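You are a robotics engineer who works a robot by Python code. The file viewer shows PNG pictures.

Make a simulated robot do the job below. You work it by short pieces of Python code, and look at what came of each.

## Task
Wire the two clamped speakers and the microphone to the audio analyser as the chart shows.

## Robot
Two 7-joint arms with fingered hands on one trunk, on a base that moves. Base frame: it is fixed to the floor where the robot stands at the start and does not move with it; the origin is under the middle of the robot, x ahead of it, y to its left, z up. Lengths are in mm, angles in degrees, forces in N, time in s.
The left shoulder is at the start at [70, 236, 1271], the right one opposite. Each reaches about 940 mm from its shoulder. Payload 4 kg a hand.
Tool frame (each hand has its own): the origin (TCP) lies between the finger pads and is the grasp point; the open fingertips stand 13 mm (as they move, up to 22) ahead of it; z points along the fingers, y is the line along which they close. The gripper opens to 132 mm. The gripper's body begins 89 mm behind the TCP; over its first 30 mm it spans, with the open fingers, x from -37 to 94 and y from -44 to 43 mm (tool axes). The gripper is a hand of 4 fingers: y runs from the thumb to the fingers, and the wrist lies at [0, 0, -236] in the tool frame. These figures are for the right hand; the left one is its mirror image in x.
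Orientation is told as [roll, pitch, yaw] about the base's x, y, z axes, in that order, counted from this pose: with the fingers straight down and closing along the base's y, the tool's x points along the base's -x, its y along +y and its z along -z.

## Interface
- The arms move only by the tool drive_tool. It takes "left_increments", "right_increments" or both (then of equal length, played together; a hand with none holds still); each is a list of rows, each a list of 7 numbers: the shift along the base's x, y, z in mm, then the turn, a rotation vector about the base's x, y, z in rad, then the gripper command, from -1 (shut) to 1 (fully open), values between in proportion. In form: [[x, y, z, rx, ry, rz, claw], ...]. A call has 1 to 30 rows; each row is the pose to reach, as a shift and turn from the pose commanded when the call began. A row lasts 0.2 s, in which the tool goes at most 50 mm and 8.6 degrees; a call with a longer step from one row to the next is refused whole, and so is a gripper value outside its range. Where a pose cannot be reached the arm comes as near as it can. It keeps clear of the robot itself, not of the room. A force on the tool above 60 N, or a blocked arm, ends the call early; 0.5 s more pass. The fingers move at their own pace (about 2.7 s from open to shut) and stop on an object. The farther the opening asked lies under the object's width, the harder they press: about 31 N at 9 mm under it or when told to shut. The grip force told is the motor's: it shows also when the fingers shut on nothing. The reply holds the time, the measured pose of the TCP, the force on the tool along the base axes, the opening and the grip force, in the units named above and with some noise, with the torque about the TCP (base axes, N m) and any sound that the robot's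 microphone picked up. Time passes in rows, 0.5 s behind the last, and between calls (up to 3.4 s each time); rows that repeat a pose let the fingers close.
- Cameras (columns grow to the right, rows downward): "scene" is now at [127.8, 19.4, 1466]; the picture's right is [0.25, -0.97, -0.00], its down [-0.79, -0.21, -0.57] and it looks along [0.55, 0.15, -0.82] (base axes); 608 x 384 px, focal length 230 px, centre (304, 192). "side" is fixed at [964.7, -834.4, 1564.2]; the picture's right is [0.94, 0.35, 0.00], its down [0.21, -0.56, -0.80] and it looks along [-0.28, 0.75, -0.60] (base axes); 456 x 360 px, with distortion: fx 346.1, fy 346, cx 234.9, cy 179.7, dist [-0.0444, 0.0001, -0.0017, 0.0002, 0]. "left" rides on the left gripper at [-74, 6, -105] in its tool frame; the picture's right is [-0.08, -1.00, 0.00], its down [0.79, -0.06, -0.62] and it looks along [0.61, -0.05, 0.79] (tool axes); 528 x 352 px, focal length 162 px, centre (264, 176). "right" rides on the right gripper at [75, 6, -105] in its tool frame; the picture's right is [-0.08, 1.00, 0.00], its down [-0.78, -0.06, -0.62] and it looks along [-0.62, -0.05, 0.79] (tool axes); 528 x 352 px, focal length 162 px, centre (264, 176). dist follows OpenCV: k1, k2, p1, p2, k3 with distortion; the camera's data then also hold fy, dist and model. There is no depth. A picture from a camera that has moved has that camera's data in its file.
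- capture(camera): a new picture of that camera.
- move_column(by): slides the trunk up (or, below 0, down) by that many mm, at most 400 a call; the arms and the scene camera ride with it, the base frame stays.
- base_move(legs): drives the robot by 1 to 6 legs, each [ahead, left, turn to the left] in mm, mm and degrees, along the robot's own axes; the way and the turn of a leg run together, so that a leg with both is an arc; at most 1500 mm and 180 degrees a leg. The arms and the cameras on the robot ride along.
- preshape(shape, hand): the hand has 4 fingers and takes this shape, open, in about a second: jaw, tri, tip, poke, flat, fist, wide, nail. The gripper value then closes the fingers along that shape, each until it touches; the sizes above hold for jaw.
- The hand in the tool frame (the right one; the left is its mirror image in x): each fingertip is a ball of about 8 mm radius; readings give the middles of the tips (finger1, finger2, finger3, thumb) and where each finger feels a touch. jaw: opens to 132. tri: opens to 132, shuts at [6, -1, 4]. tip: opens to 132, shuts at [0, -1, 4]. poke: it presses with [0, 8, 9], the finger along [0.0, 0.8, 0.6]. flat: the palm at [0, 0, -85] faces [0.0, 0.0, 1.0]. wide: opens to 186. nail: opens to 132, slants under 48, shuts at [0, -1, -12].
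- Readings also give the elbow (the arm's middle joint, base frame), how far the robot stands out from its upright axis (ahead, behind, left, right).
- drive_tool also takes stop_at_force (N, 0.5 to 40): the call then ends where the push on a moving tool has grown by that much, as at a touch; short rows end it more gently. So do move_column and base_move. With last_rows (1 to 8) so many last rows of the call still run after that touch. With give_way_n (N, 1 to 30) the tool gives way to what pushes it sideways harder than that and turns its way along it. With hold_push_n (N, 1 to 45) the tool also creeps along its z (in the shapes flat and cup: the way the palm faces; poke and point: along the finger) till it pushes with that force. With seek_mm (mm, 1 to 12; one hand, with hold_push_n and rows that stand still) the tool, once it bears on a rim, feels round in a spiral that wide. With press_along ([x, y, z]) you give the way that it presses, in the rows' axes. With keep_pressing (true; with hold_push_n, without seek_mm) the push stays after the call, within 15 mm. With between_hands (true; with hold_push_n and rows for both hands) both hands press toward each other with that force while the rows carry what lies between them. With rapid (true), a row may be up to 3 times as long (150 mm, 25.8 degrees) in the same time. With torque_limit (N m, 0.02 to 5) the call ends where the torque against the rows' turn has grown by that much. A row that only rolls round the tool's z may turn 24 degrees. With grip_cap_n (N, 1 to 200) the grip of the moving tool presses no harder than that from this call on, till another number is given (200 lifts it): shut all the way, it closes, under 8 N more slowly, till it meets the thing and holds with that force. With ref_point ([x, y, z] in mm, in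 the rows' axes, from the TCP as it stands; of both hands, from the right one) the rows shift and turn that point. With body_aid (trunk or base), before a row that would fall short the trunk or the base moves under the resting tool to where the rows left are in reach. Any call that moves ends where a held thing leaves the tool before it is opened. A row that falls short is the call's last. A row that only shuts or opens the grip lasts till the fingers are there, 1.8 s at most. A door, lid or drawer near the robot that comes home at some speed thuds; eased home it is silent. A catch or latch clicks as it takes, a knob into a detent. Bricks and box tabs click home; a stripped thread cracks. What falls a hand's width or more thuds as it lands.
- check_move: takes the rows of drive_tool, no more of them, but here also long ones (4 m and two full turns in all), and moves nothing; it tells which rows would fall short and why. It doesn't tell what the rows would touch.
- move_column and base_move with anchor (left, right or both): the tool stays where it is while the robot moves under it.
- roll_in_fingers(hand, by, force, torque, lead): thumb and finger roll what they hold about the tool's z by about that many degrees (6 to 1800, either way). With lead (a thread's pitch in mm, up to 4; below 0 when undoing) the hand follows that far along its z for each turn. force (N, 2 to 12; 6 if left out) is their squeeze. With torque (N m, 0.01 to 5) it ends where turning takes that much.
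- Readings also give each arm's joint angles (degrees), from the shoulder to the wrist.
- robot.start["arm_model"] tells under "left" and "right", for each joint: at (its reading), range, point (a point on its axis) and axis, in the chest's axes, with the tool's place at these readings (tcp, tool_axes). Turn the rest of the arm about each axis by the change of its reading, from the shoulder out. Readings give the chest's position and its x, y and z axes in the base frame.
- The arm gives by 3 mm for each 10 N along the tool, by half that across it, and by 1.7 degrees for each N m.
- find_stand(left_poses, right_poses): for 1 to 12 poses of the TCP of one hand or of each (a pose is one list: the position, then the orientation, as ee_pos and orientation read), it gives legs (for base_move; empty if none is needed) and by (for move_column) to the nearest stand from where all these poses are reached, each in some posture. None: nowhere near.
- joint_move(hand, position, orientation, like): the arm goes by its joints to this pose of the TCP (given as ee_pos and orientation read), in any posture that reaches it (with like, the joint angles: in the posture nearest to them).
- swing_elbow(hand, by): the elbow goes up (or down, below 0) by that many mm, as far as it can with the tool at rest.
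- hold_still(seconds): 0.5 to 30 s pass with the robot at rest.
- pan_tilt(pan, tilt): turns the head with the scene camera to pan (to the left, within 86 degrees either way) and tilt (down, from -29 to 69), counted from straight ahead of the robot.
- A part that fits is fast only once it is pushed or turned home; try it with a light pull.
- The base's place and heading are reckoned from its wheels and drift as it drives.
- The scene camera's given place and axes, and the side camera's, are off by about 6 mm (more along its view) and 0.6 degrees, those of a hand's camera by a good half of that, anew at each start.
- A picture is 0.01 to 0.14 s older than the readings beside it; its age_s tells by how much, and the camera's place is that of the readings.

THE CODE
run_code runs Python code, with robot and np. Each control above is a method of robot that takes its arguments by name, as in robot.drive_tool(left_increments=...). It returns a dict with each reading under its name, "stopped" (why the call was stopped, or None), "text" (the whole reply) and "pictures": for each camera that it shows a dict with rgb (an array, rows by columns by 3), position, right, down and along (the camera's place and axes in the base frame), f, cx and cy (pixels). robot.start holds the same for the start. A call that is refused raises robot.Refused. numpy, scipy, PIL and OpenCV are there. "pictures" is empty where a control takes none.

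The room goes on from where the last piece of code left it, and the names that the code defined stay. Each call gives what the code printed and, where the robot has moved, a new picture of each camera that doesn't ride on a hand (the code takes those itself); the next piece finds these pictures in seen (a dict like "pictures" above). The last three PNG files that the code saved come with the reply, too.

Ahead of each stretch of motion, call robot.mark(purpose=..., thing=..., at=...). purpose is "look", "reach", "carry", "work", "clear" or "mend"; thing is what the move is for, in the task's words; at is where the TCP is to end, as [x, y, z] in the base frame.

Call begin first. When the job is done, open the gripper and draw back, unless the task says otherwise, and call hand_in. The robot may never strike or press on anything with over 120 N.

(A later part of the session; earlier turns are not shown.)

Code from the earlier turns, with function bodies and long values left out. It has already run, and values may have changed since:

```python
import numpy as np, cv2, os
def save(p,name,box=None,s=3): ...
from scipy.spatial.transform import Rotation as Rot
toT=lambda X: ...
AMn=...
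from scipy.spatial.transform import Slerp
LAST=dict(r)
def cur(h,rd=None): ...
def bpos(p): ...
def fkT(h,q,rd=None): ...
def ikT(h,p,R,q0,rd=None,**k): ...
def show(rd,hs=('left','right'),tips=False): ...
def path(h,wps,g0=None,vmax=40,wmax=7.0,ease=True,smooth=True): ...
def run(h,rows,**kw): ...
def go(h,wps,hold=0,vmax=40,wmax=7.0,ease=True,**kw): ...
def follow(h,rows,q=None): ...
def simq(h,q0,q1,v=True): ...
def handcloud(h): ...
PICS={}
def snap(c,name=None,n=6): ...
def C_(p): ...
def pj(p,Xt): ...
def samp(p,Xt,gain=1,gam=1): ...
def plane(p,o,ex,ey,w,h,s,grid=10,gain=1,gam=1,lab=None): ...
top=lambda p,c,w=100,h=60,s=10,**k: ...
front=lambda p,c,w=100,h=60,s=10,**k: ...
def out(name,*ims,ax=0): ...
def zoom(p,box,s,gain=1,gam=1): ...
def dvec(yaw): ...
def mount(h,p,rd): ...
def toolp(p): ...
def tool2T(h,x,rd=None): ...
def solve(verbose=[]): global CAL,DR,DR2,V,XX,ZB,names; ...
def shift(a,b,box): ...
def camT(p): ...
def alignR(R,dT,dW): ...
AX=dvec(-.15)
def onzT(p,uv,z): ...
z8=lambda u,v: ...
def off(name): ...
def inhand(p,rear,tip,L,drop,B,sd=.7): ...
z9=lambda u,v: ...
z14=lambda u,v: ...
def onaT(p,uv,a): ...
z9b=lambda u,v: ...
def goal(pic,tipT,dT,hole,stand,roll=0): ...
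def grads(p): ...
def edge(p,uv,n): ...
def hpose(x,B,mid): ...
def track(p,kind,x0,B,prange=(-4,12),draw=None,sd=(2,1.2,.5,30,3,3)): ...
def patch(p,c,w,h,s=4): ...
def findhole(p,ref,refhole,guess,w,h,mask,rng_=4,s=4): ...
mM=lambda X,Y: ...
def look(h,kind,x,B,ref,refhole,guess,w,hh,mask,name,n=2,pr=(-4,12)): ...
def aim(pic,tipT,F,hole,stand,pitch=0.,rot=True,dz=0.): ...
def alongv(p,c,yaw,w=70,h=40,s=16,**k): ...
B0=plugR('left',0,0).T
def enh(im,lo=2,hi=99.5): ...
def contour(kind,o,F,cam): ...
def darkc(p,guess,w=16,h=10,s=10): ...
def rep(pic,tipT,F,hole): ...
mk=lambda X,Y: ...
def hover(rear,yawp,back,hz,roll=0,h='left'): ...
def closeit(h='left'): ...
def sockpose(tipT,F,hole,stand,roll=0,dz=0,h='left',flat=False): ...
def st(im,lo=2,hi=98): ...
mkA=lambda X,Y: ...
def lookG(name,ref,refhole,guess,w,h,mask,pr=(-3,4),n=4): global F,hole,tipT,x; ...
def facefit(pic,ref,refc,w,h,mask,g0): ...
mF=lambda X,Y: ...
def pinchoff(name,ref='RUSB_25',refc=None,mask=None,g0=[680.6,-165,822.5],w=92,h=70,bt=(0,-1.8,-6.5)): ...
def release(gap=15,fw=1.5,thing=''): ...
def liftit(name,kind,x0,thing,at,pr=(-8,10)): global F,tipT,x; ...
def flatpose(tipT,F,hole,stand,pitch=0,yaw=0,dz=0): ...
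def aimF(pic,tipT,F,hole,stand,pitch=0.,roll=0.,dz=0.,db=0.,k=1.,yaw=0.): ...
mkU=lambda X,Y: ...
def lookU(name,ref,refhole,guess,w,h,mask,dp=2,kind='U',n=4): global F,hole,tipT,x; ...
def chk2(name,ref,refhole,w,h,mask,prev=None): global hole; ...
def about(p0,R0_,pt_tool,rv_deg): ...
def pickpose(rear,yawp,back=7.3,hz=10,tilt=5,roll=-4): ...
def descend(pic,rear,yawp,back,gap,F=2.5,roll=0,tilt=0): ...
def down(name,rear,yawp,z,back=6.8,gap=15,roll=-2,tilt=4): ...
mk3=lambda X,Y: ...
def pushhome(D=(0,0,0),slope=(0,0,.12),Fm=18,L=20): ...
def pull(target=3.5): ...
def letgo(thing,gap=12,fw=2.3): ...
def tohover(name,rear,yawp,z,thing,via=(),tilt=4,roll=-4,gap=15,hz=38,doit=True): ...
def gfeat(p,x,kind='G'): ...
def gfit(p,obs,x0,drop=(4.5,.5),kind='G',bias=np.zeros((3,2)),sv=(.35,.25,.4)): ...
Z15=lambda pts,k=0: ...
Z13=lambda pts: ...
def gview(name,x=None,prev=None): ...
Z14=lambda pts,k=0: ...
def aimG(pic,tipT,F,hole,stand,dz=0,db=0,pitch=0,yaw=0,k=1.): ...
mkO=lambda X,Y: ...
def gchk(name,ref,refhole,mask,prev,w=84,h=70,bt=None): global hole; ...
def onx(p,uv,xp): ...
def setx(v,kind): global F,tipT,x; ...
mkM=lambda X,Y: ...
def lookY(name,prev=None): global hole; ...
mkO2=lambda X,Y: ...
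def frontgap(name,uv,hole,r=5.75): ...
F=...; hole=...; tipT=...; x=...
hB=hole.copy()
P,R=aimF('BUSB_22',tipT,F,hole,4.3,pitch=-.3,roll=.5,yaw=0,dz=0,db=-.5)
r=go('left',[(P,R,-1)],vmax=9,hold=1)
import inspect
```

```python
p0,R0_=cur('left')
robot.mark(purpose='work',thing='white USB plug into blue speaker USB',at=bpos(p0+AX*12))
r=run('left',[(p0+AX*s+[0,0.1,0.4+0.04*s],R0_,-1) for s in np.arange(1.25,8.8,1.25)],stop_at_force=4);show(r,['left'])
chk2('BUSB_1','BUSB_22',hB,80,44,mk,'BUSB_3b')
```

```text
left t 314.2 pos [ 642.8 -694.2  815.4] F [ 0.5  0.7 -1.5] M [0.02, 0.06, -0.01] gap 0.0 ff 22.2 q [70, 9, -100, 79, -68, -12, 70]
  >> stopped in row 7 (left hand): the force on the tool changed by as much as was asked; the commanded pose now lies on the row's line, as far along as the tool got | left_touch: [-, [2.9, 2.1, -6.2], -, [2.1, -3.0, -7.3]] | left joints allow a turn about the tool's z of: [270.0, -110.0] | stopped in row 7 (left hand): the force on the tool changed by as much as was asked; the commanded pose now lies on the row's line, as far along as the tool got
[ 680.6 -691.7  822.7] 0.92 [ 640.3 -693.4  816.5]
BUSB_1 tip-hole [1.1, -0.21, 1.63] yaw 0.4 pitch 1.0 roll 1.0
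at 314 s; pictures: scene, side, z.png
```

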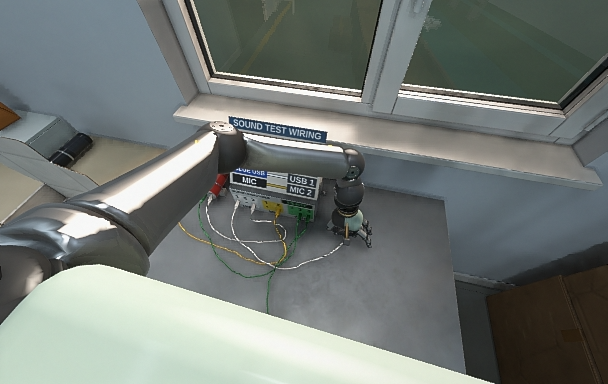

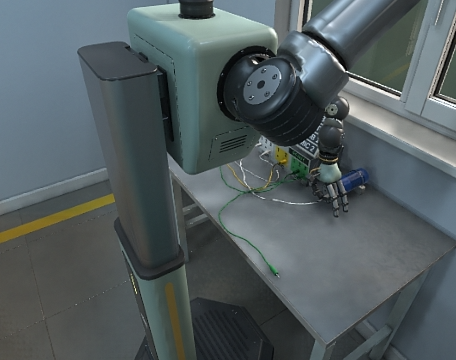

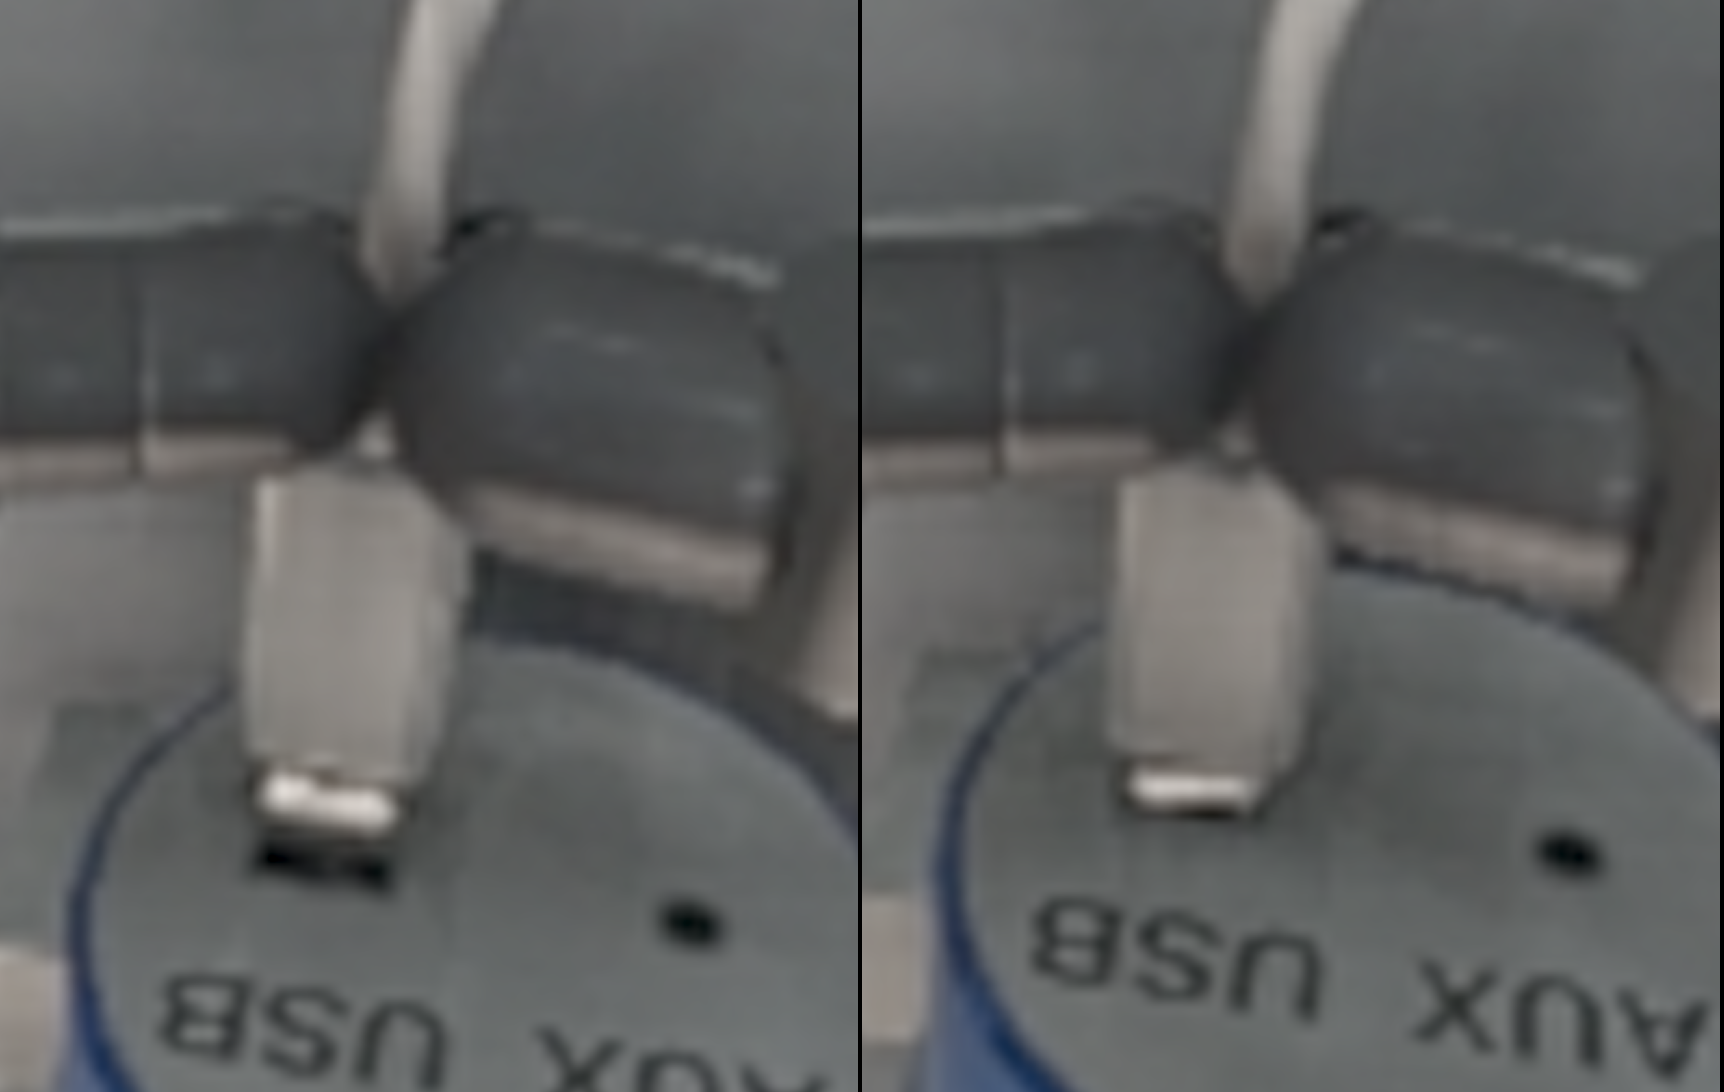

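```python
ns=['RUSB_1','RUSB_0','RUSB_h','USB1_1','USB1_0','USB3_2','USB3_1','BUSB_1']
ims=[]
for n in ns:
    im=np.ascontiguousarray(zoom(PICS[n],(242,195,276,225),14,gam=.6));cv2.putText(im,n,(5,20),0,.7,(255,0,255),2);ims.append(im)
out('z.png',np.concatenate(ims[:4],1),np.concatenate(ims[4:],1))
for n in ns: print(n,toolp(n)[0],toT(np.array(PICS[n]['rd']['left_force'])))
p=snap('left','BUSB_1b',6)
xx,tT,FF,sc=track(p,'U',x,B0,prange=(-2,2),draw=1,sd=(.6,1,.4,2,2,3));print(xx,sc)
h2,cs=findhole('BUSB_1b','BUSB_22',hB,hB,80,44,mk);rep('BUSB_1b',tT,FF,h2);rep('BUSB_1b',tipT,F,h2)
out('y.png',p['ov'])
```

```text
RUSB_1 [ 641.  -192.7  815.1] [-2.2  0.2 -0.7]
RUSB_0 [ 642.6 -193.9  814.2] [-2.5  0.8  0.1]
RUSB_h [ 647.4 -193.2  811.4] [-5.7  2.   1.6]
USB1_1 [ 639.9 -298.8  814.9] [-0.5  1.7 -0.2]
USB1_0 [ 643.2 -297.7  815.6] [-2.1  0.4 -0.3]
USB3_2 [ 638.5 -358.6  816.2] [ 0.4 -0.4 -0.1]
USB3_1 [ 642.2 -358.7  816.8] [-1.3  0.2 -1.9]
BUSB_1 [ 640.3 -693.4  816.5] [ 0.5  0.7 -1.5]
[-9.7 -1.2  4.8  2.9 -0.8  7.6] 5.150726759392683
BUSB_1b tip-hole [0.76, 0.05, 0.63] yaw 1.0 pitch -0.3 roll 0.8
BUSB_1b tip-hole [1.14, -0.2, 1.59] yaw 0.4 pitch 0.9 roll 1.0
at 314 s; pictures: z.png, y.png
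```

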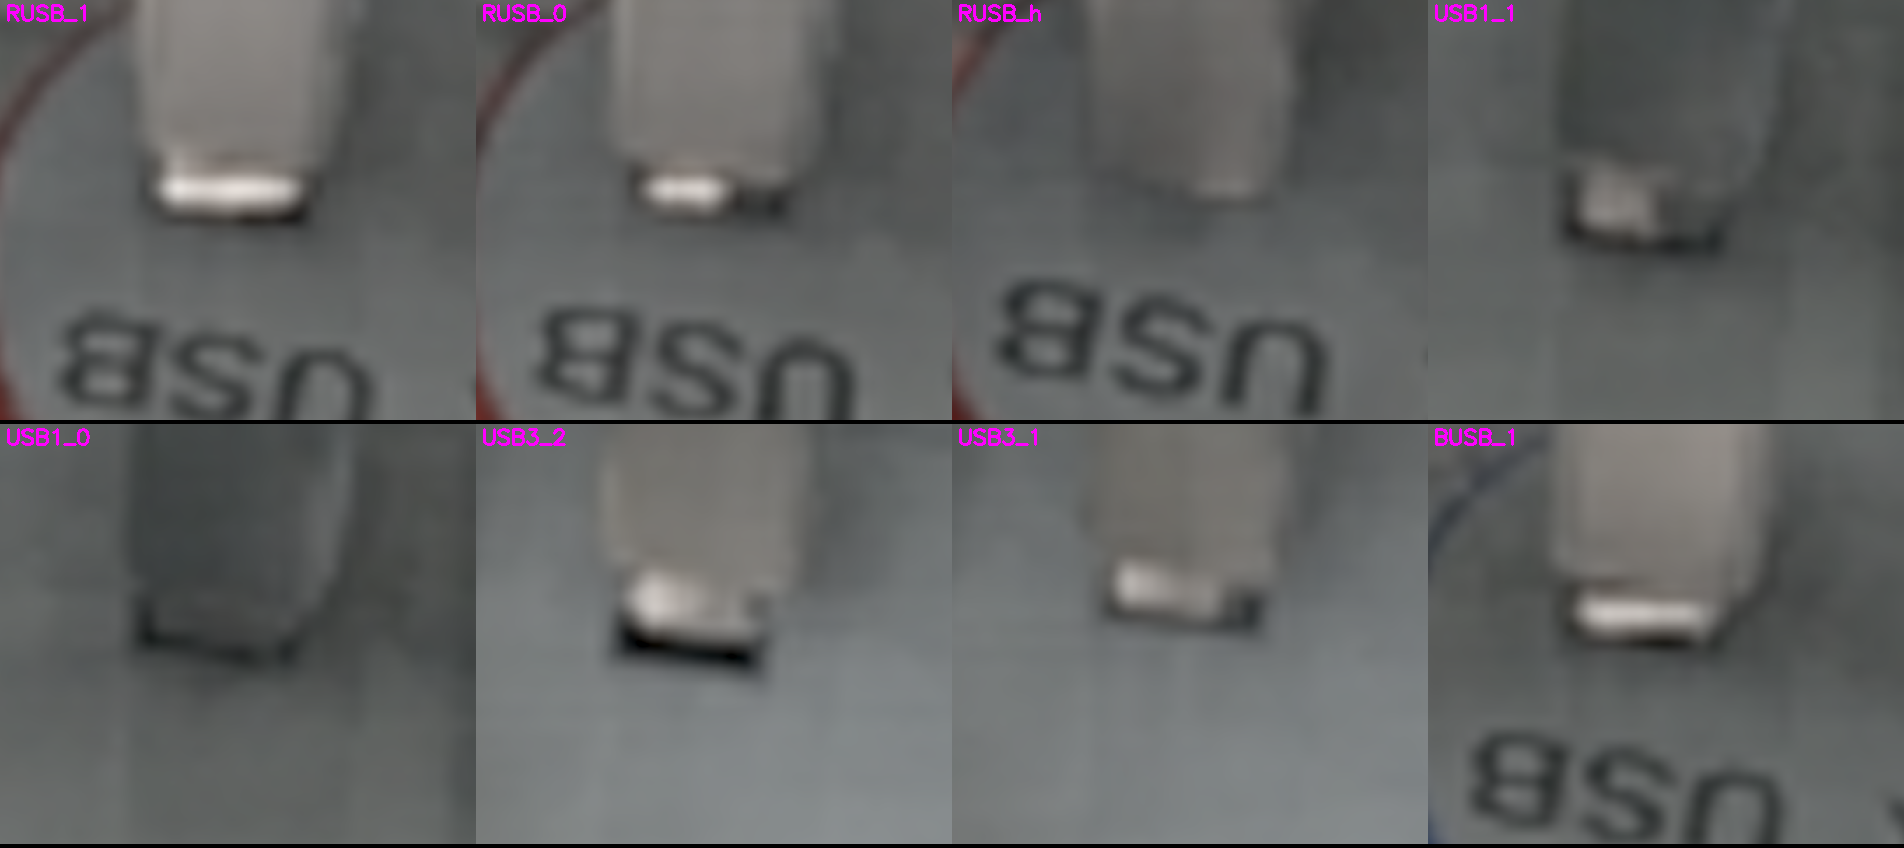

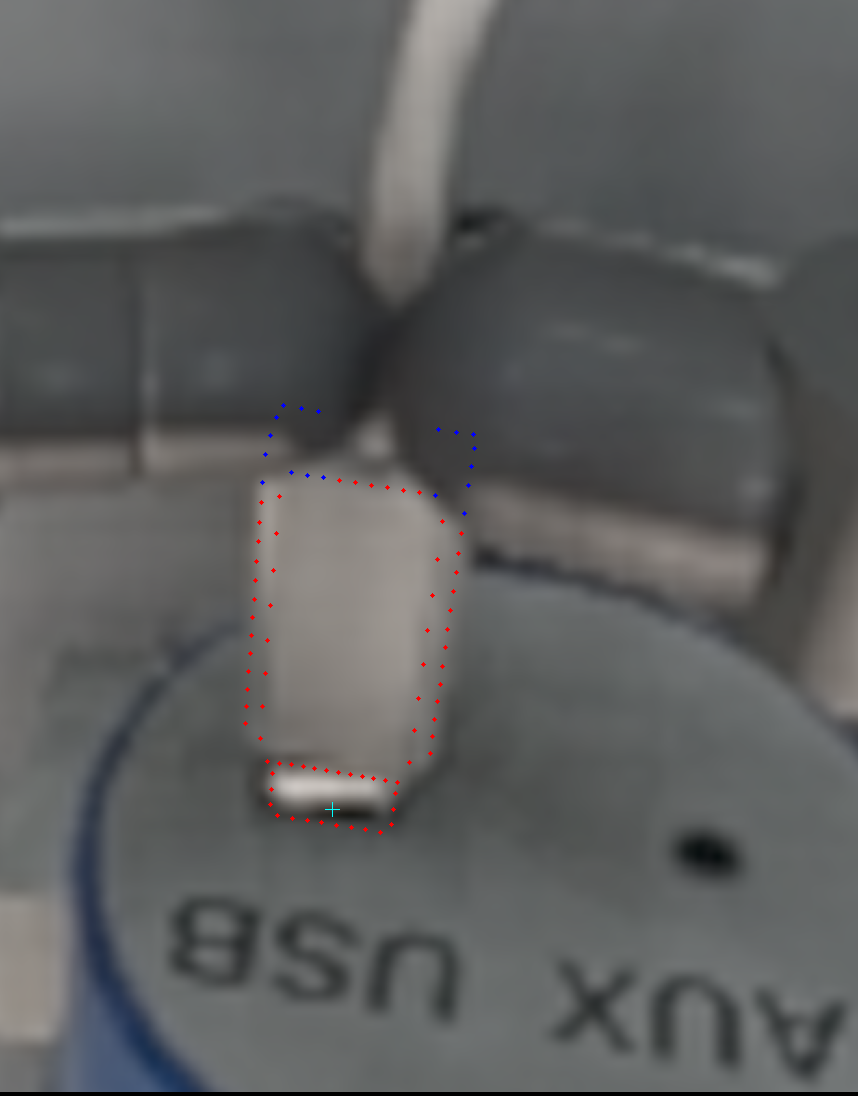

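```python
r=pushhome(slope=(0,0,.12),Fm=18,L=18)
chk2('BUSB_h','BUSB_22',hB,80,44,mk,'BUSB_1')
```

```text
left t 316.8 pos [ 648.8 -694.5  814.9] F [-2.3  0.   0. ] M [-0.03, -0.02, 0.02] gap 0.0 ff 21.9 q [70, 9, -100, 77, -68, -11, 69]
  >> stopped in row 9 (left hand): the force on the tool changed by as much as was asked; the commanded pose now lies on the row's line, as far along as the tool got | left_touch: [-, [1.5, 2.5, -5.5], -, [1.8, -3.0, -7.3]] | left joints allow a turn about the tool's z of: [270.0, -110.0] | heard: snap | stopped in row 9 (left hand): the force on the tool changed by as much as was asked; the commanded pose now lies on the row's line, as far along as the tool got
[ 680.6 -691.7  822.5] 0.86 [ 647.  -693.3  815.7]
BUSB_h tip-hole [7.85, -0.45, 0.84] yaw 0.0 pitch 0.6 roll 1.2
at 317 s; pictures: scene, side, z.png
```

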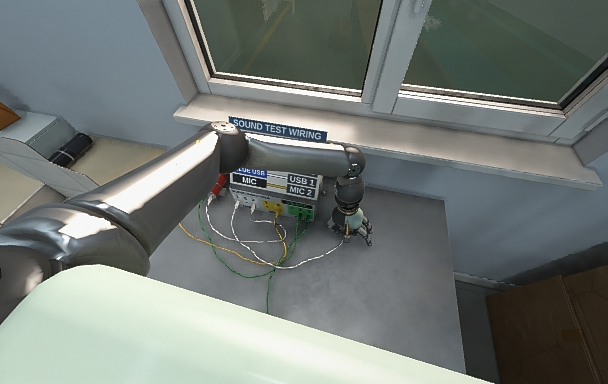

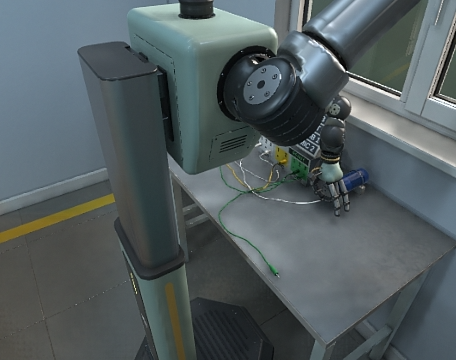

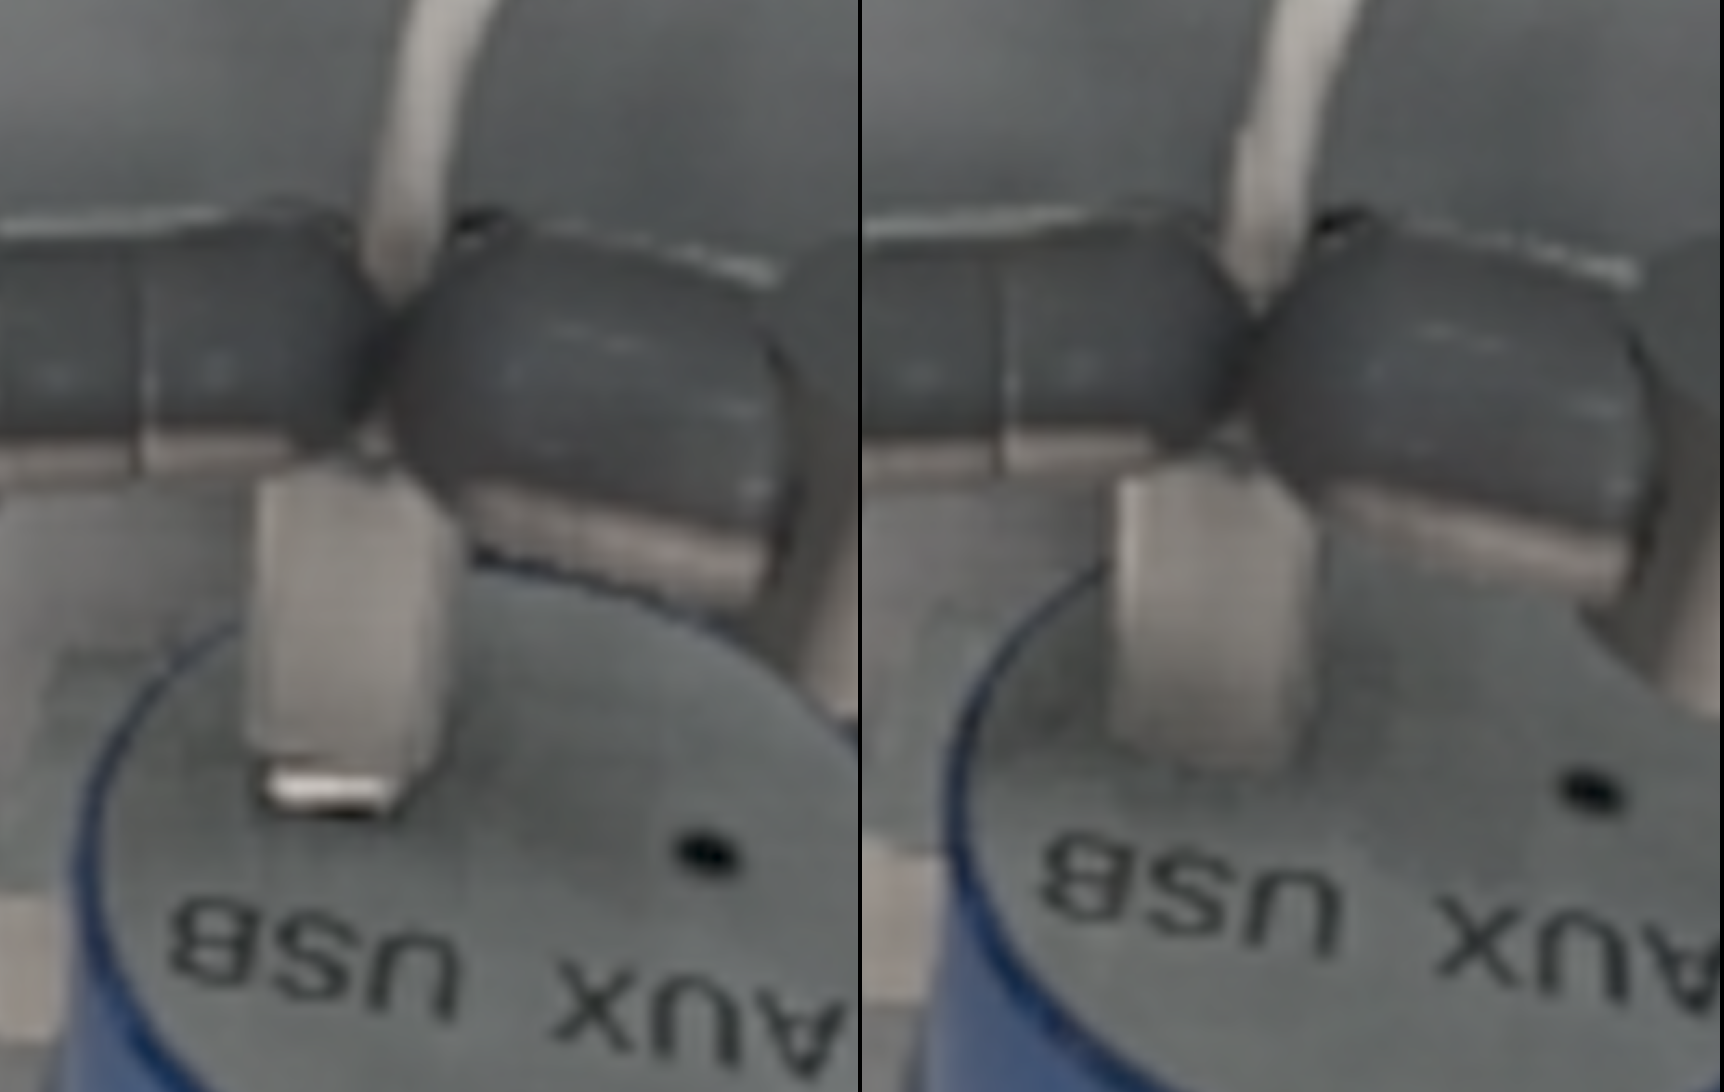

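```python
r=pull()
chk2('BUSB_p','BUSB_22',hB,80,44,mk,'BUSB_h')
sd=snap('side','sd11',8);sc=snap('scene','sc11',8)
out('y.png',top(C_(sd),(345,-780,786),200,120,8),top(C_(sc),(345,-780,786),200,120,8))
```

```text
left t 317.4 pos [ 649.2 -692.9  816.2] F [ 2.3 -1.2 -0.8] M [-0.05, -0.0, -0.04] gap 0.0 ff 21.6 q [70, 9, -100, 77, -68, -11, 69]
  >> None | left_touch: [-, [3.3, 1.5, -5.8], -, [2.0, -3.3, -6.5]] | left joints allow a turn about the tool's z of: [270.0, -110.0]
[ 680.6 -692.5  822.4] 0.84 [ 645.7 -693.7  816.9]
BUSB_p tip-hole [6.56, -0.01, 2.17] yaw -0.1 pitch 0.7 roll 1.1
at 317 s; pictures: scene, side, z.png, y.png
```

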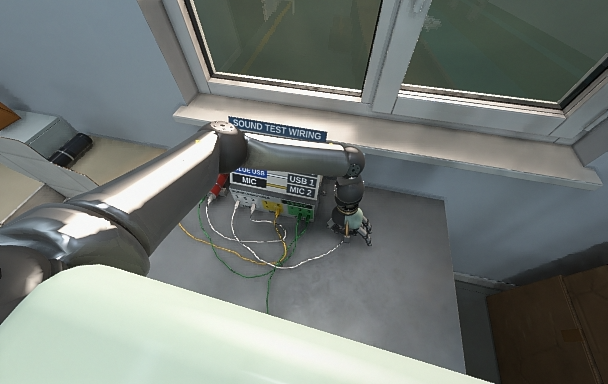

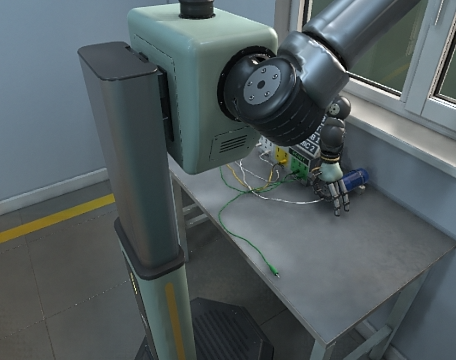

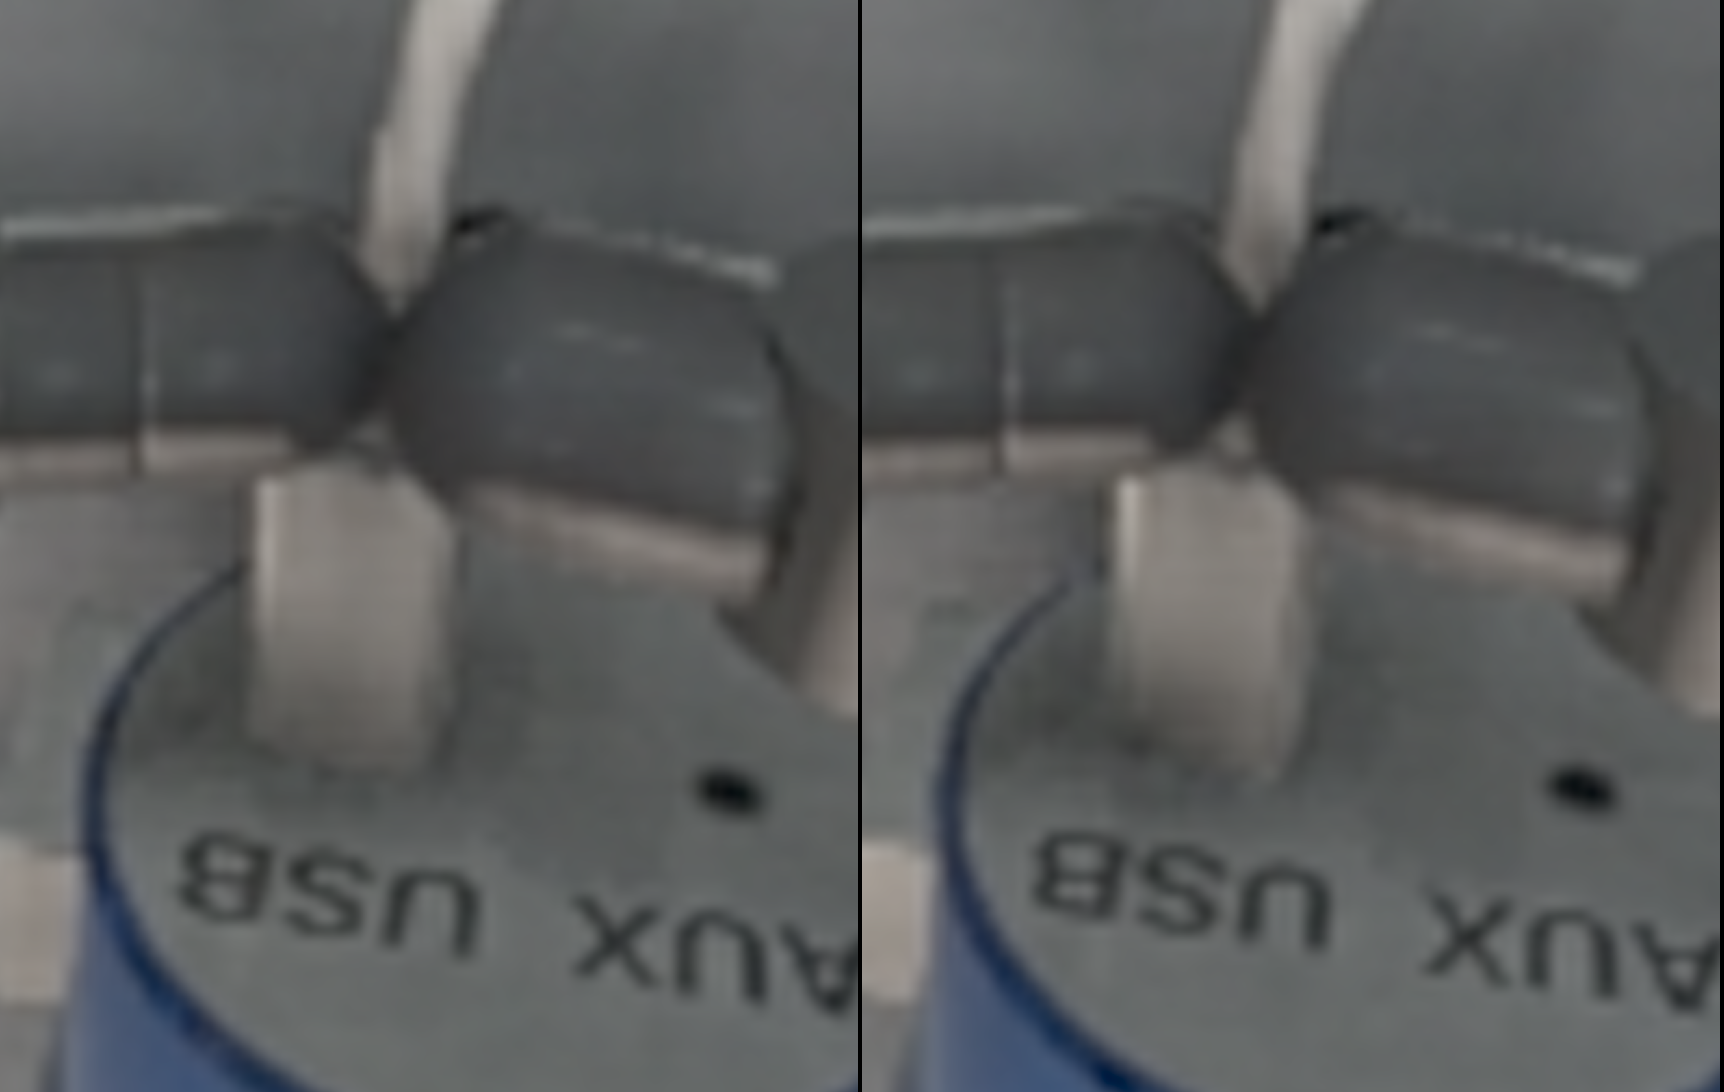

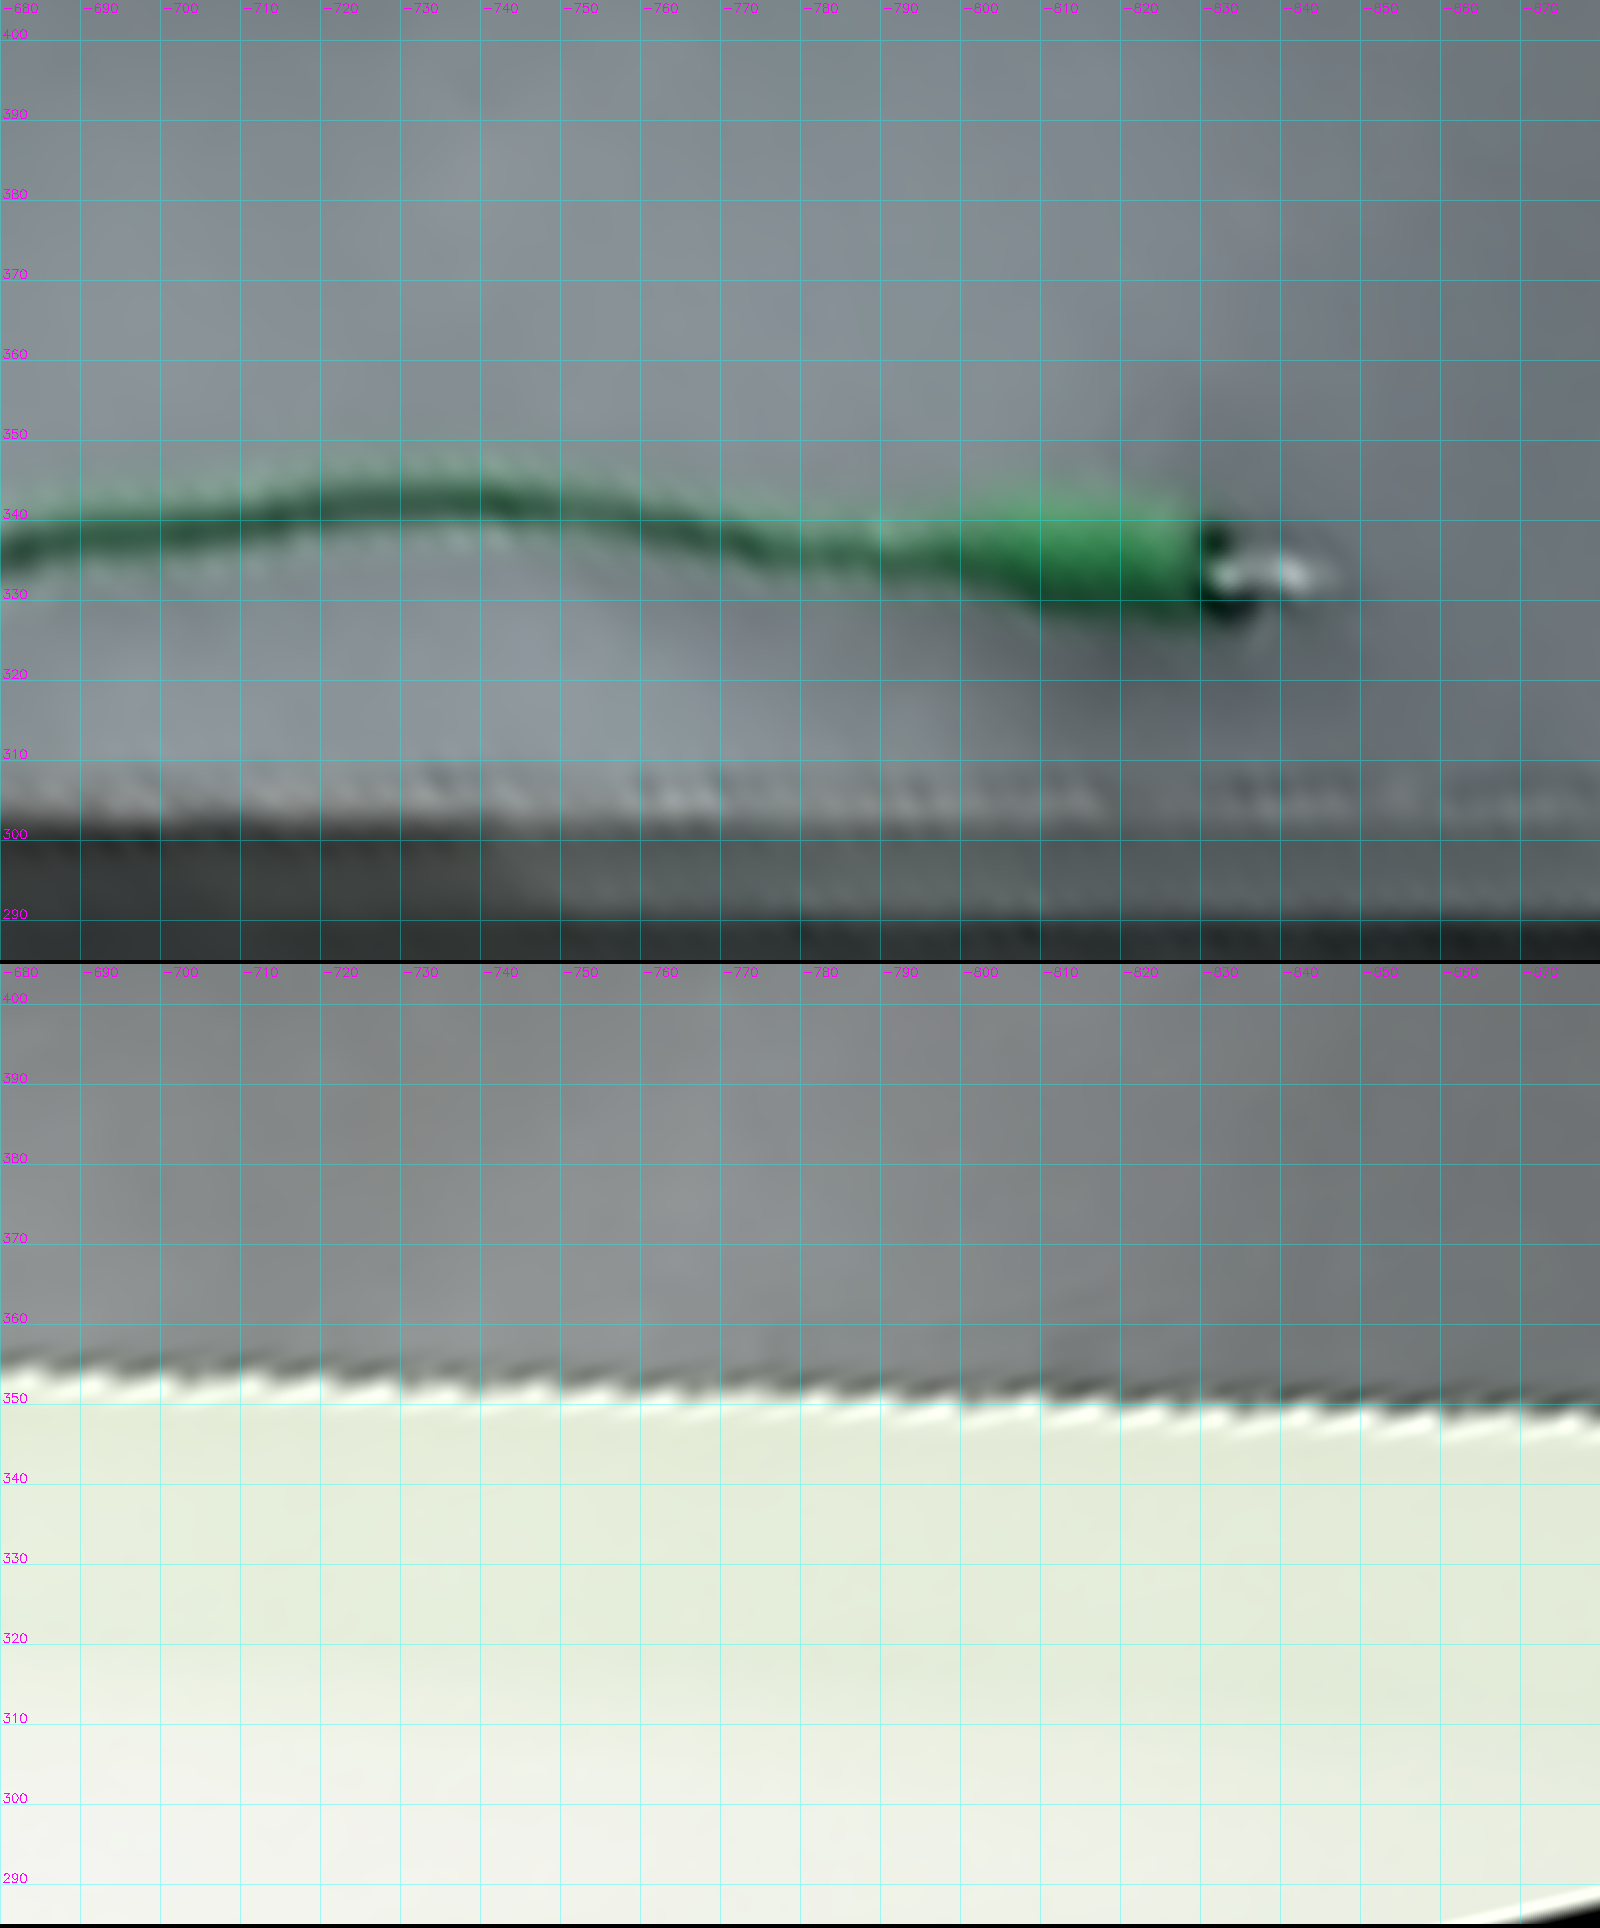

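```python
rear=(335.5,-804);yawp=-93
tohover('G1b',rear,yawp,786.2,'green plug for blue AUX',via=[((470,-740,890),.5)],tilt=6,roll=-4,gap=13,doit=False)
p0,R0_=cur('left');up=-R0_[:,2]
Ph,Rh=pickpose(rear,yawp,hz=38,tilt=6,roll=-4)
S_=Slerp([0,1],Rot.from_matrix([R0_,Rh]))
wps=[(p0+up*32+[-6,0,0],R0_,-1),(p0+up*50+[-55,0,8],S_([.1]).as_matrix()[0],-1),(np.array([470,-740,890.]),S_([.5]).as_matrix()[0],-1),(Ph+[20,10,24],Rh,-1),(Ph,Rh,-1),(Ph-[0,0,30],Rh,-1)]
rows=path('left',wps)
q=np.array(LAST['left_joint angles'])
for i,(p,R,g) in enumerate(rows):
    q,e,m=ikT('left',p,R,q,it=8,k=0)
    if i%3==0 or i==len(rows)-1: print(p,q.round(),round(e,1),round(m,1),fkT('left',q)[2][3],fkT('left',q)[2][5])
print(AMn['left']['rg'])
```

```text
every row is in reach
[ 647.6 -691.4  828.8] [ 71.  10. -99.  79. -69. -10.  70.] 0.0 14.9 [ 577.2 -401.1 1220.6] [ 661.9 -664.4 1063.2]
[ 574.8 -696.5  876.6] [ 74.  12. -98.  98. -74. -13.  70.] 0.0 10.0 [ 581.8 -384.4 1239. ] [ 590.  -669.6 1111. ]
[ 506.6 -724.8  885.3] [  74.    7. -101.  106.  -75.  -16.   64.] 0.0 9.1 [ 583.8 -417.1 1239.2] [ 522.8 -698.3 1119.7]
[ 447.  -749.5  878.2] [  73.    0. -104.  109.  -74.  -19.   54.] 0.0 9.6 [ 579.5 -459.5 1232.3] [ 464.  -723.8 1112.6]
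[ 397.3 -770.   852.8] [  71.   -7. -110.  108.  -72.  -22.   39.] 0.0 12.3 [ 566.6 -501.5 1217.7] [ 414.8 -745.3 1087.2]
[ 345.7 -792.1  817.6] [  67.  -15. -116.  103.  -68.  -25.   25.] 0.0 7.7 [ 542.5 -546.9 1197.4] [ 363.4 -768.3 1052.1]
[ 334.  -797.9  776.7] [  62.  -17. -121.   97.  -63.  -27.   21.] 0.0 6.2 [ 526.6 -554.  1174. ] [ 351.7 -774.1 1011.2]
[[ -66.  170.]
 [ -23.  147.]
 [-147.  147.]
 [   2.  144.]
 [ -84.   84.]
 [-115.  115.]
 [-172.  172.]]
at 317 s; pictures: scene, side
```

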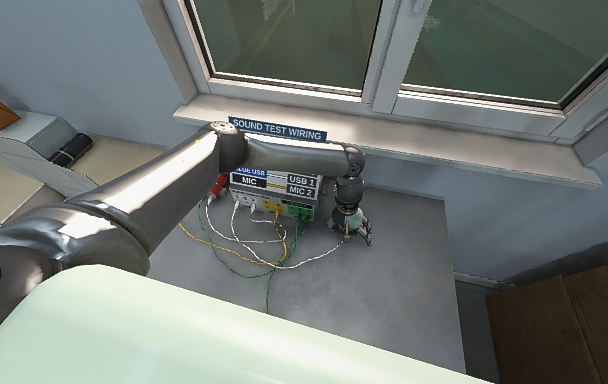

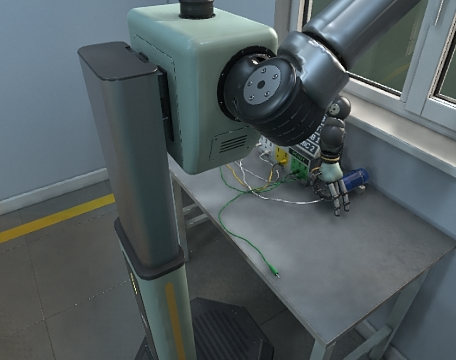

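```python
ok=letgo('white USB plug at blue speaker')
print(ok)
if ok: tohover('G1b',rear,yawp,786.2,'green plug for blue AUX',via=[((470,-740,890),.5)],tilt=6,roll=-4,gap=13)
```

```text
left t 318.3 pos [ 649.  -693.1  815.4] F [-0.2 -0.2  0.2] M [0.02, 0.01, -0.01] gap 11.1 ff 0.0 q [70, 9, -100, 77, -68, -11, 69]
  tips [[-23.0, 101.6, -12.0], [-0.2, 14.2, -10.9], [23.3, 100.5, -9.8], [-0.1, -16.0, -11.5]]
  >> None | left joints allow a turn about the tool's z of: [270.0, -110.0]
True
every row is in reach
left t 322.1 pos [ 332.9 -798.2  807.4] F [ 0.4 -0.5 -0.1] M [-0.03, 0.01, 0.0] gap 13.3 ff 0.1 q [66, -18, -118, 101, -67, -26, 26]
  tips [[-22.7, 102.9, -11.9], [0.0, 14.8, -11.7], [23.2, 102.5, -12.6], [0.2, -16.4, -13.4]]
  >> None | left joints allow a turn about the tool's z of: [60.0, -150.0]
elbow [ 533.9 -556.3 1190.1]
at 322 s; pictures: scene, side, z.png, l.png
```

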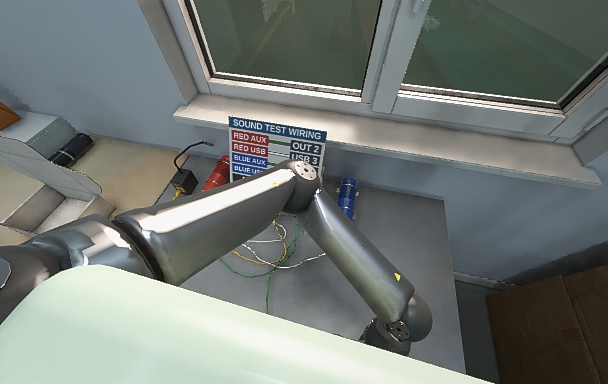

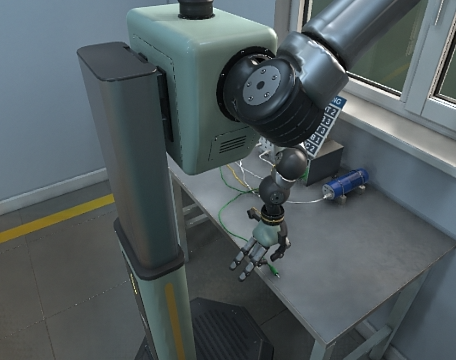

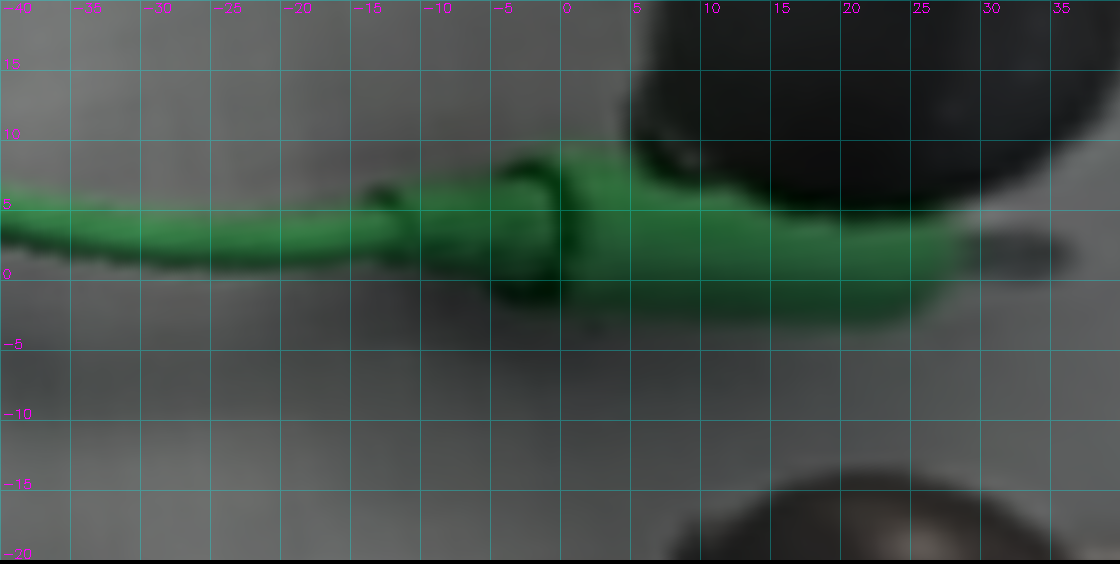

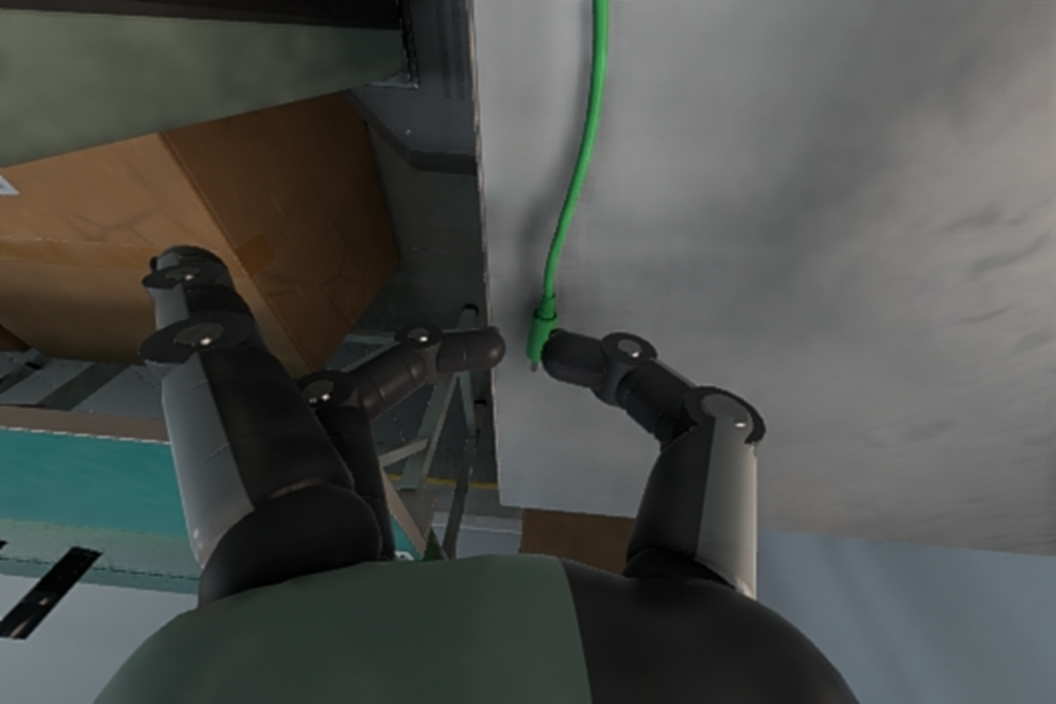

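```python
rear=(338.9,-801.4);yawp=-95.3
down('G1b',rear,yawp,786.2,back=6.8,gap=13,roll=-2,tilt=6)
```

```text
left t 324.8 pos [ 341.8 -798.8  777.8] F [0.5 0.1 2.7] M [0.04, -0.06, 0.01] gap 12.3 ff 0.1 q [59, -15, -118, 96, -67, -32, 17]
  tips [[-22.7, 102.9, -11.9], [-1.0, 14.0, -9.3], [23.2, 102.5, -12.6], [0.2, -16.4, -13.4]]
  >> stopped in row 5 (left hand): the force on the tool changed by as much as was asked; the commanded pose now lies on the row's line, as far along as the tool got | left_touch: [-, -, -, [-5.3, -11.1, -3.0]] | left joints allow a turn about the tool's z of: [60.0, -160.0] | stopped in row 5 (left hand): the force on the tool changed by as much as was asked; the commanded pose now lies on the row's line, as far along as the tool got
pinch along -6.4 side 3.0 height 10.6
at 325 s; pictures: scene, side, z.png
```

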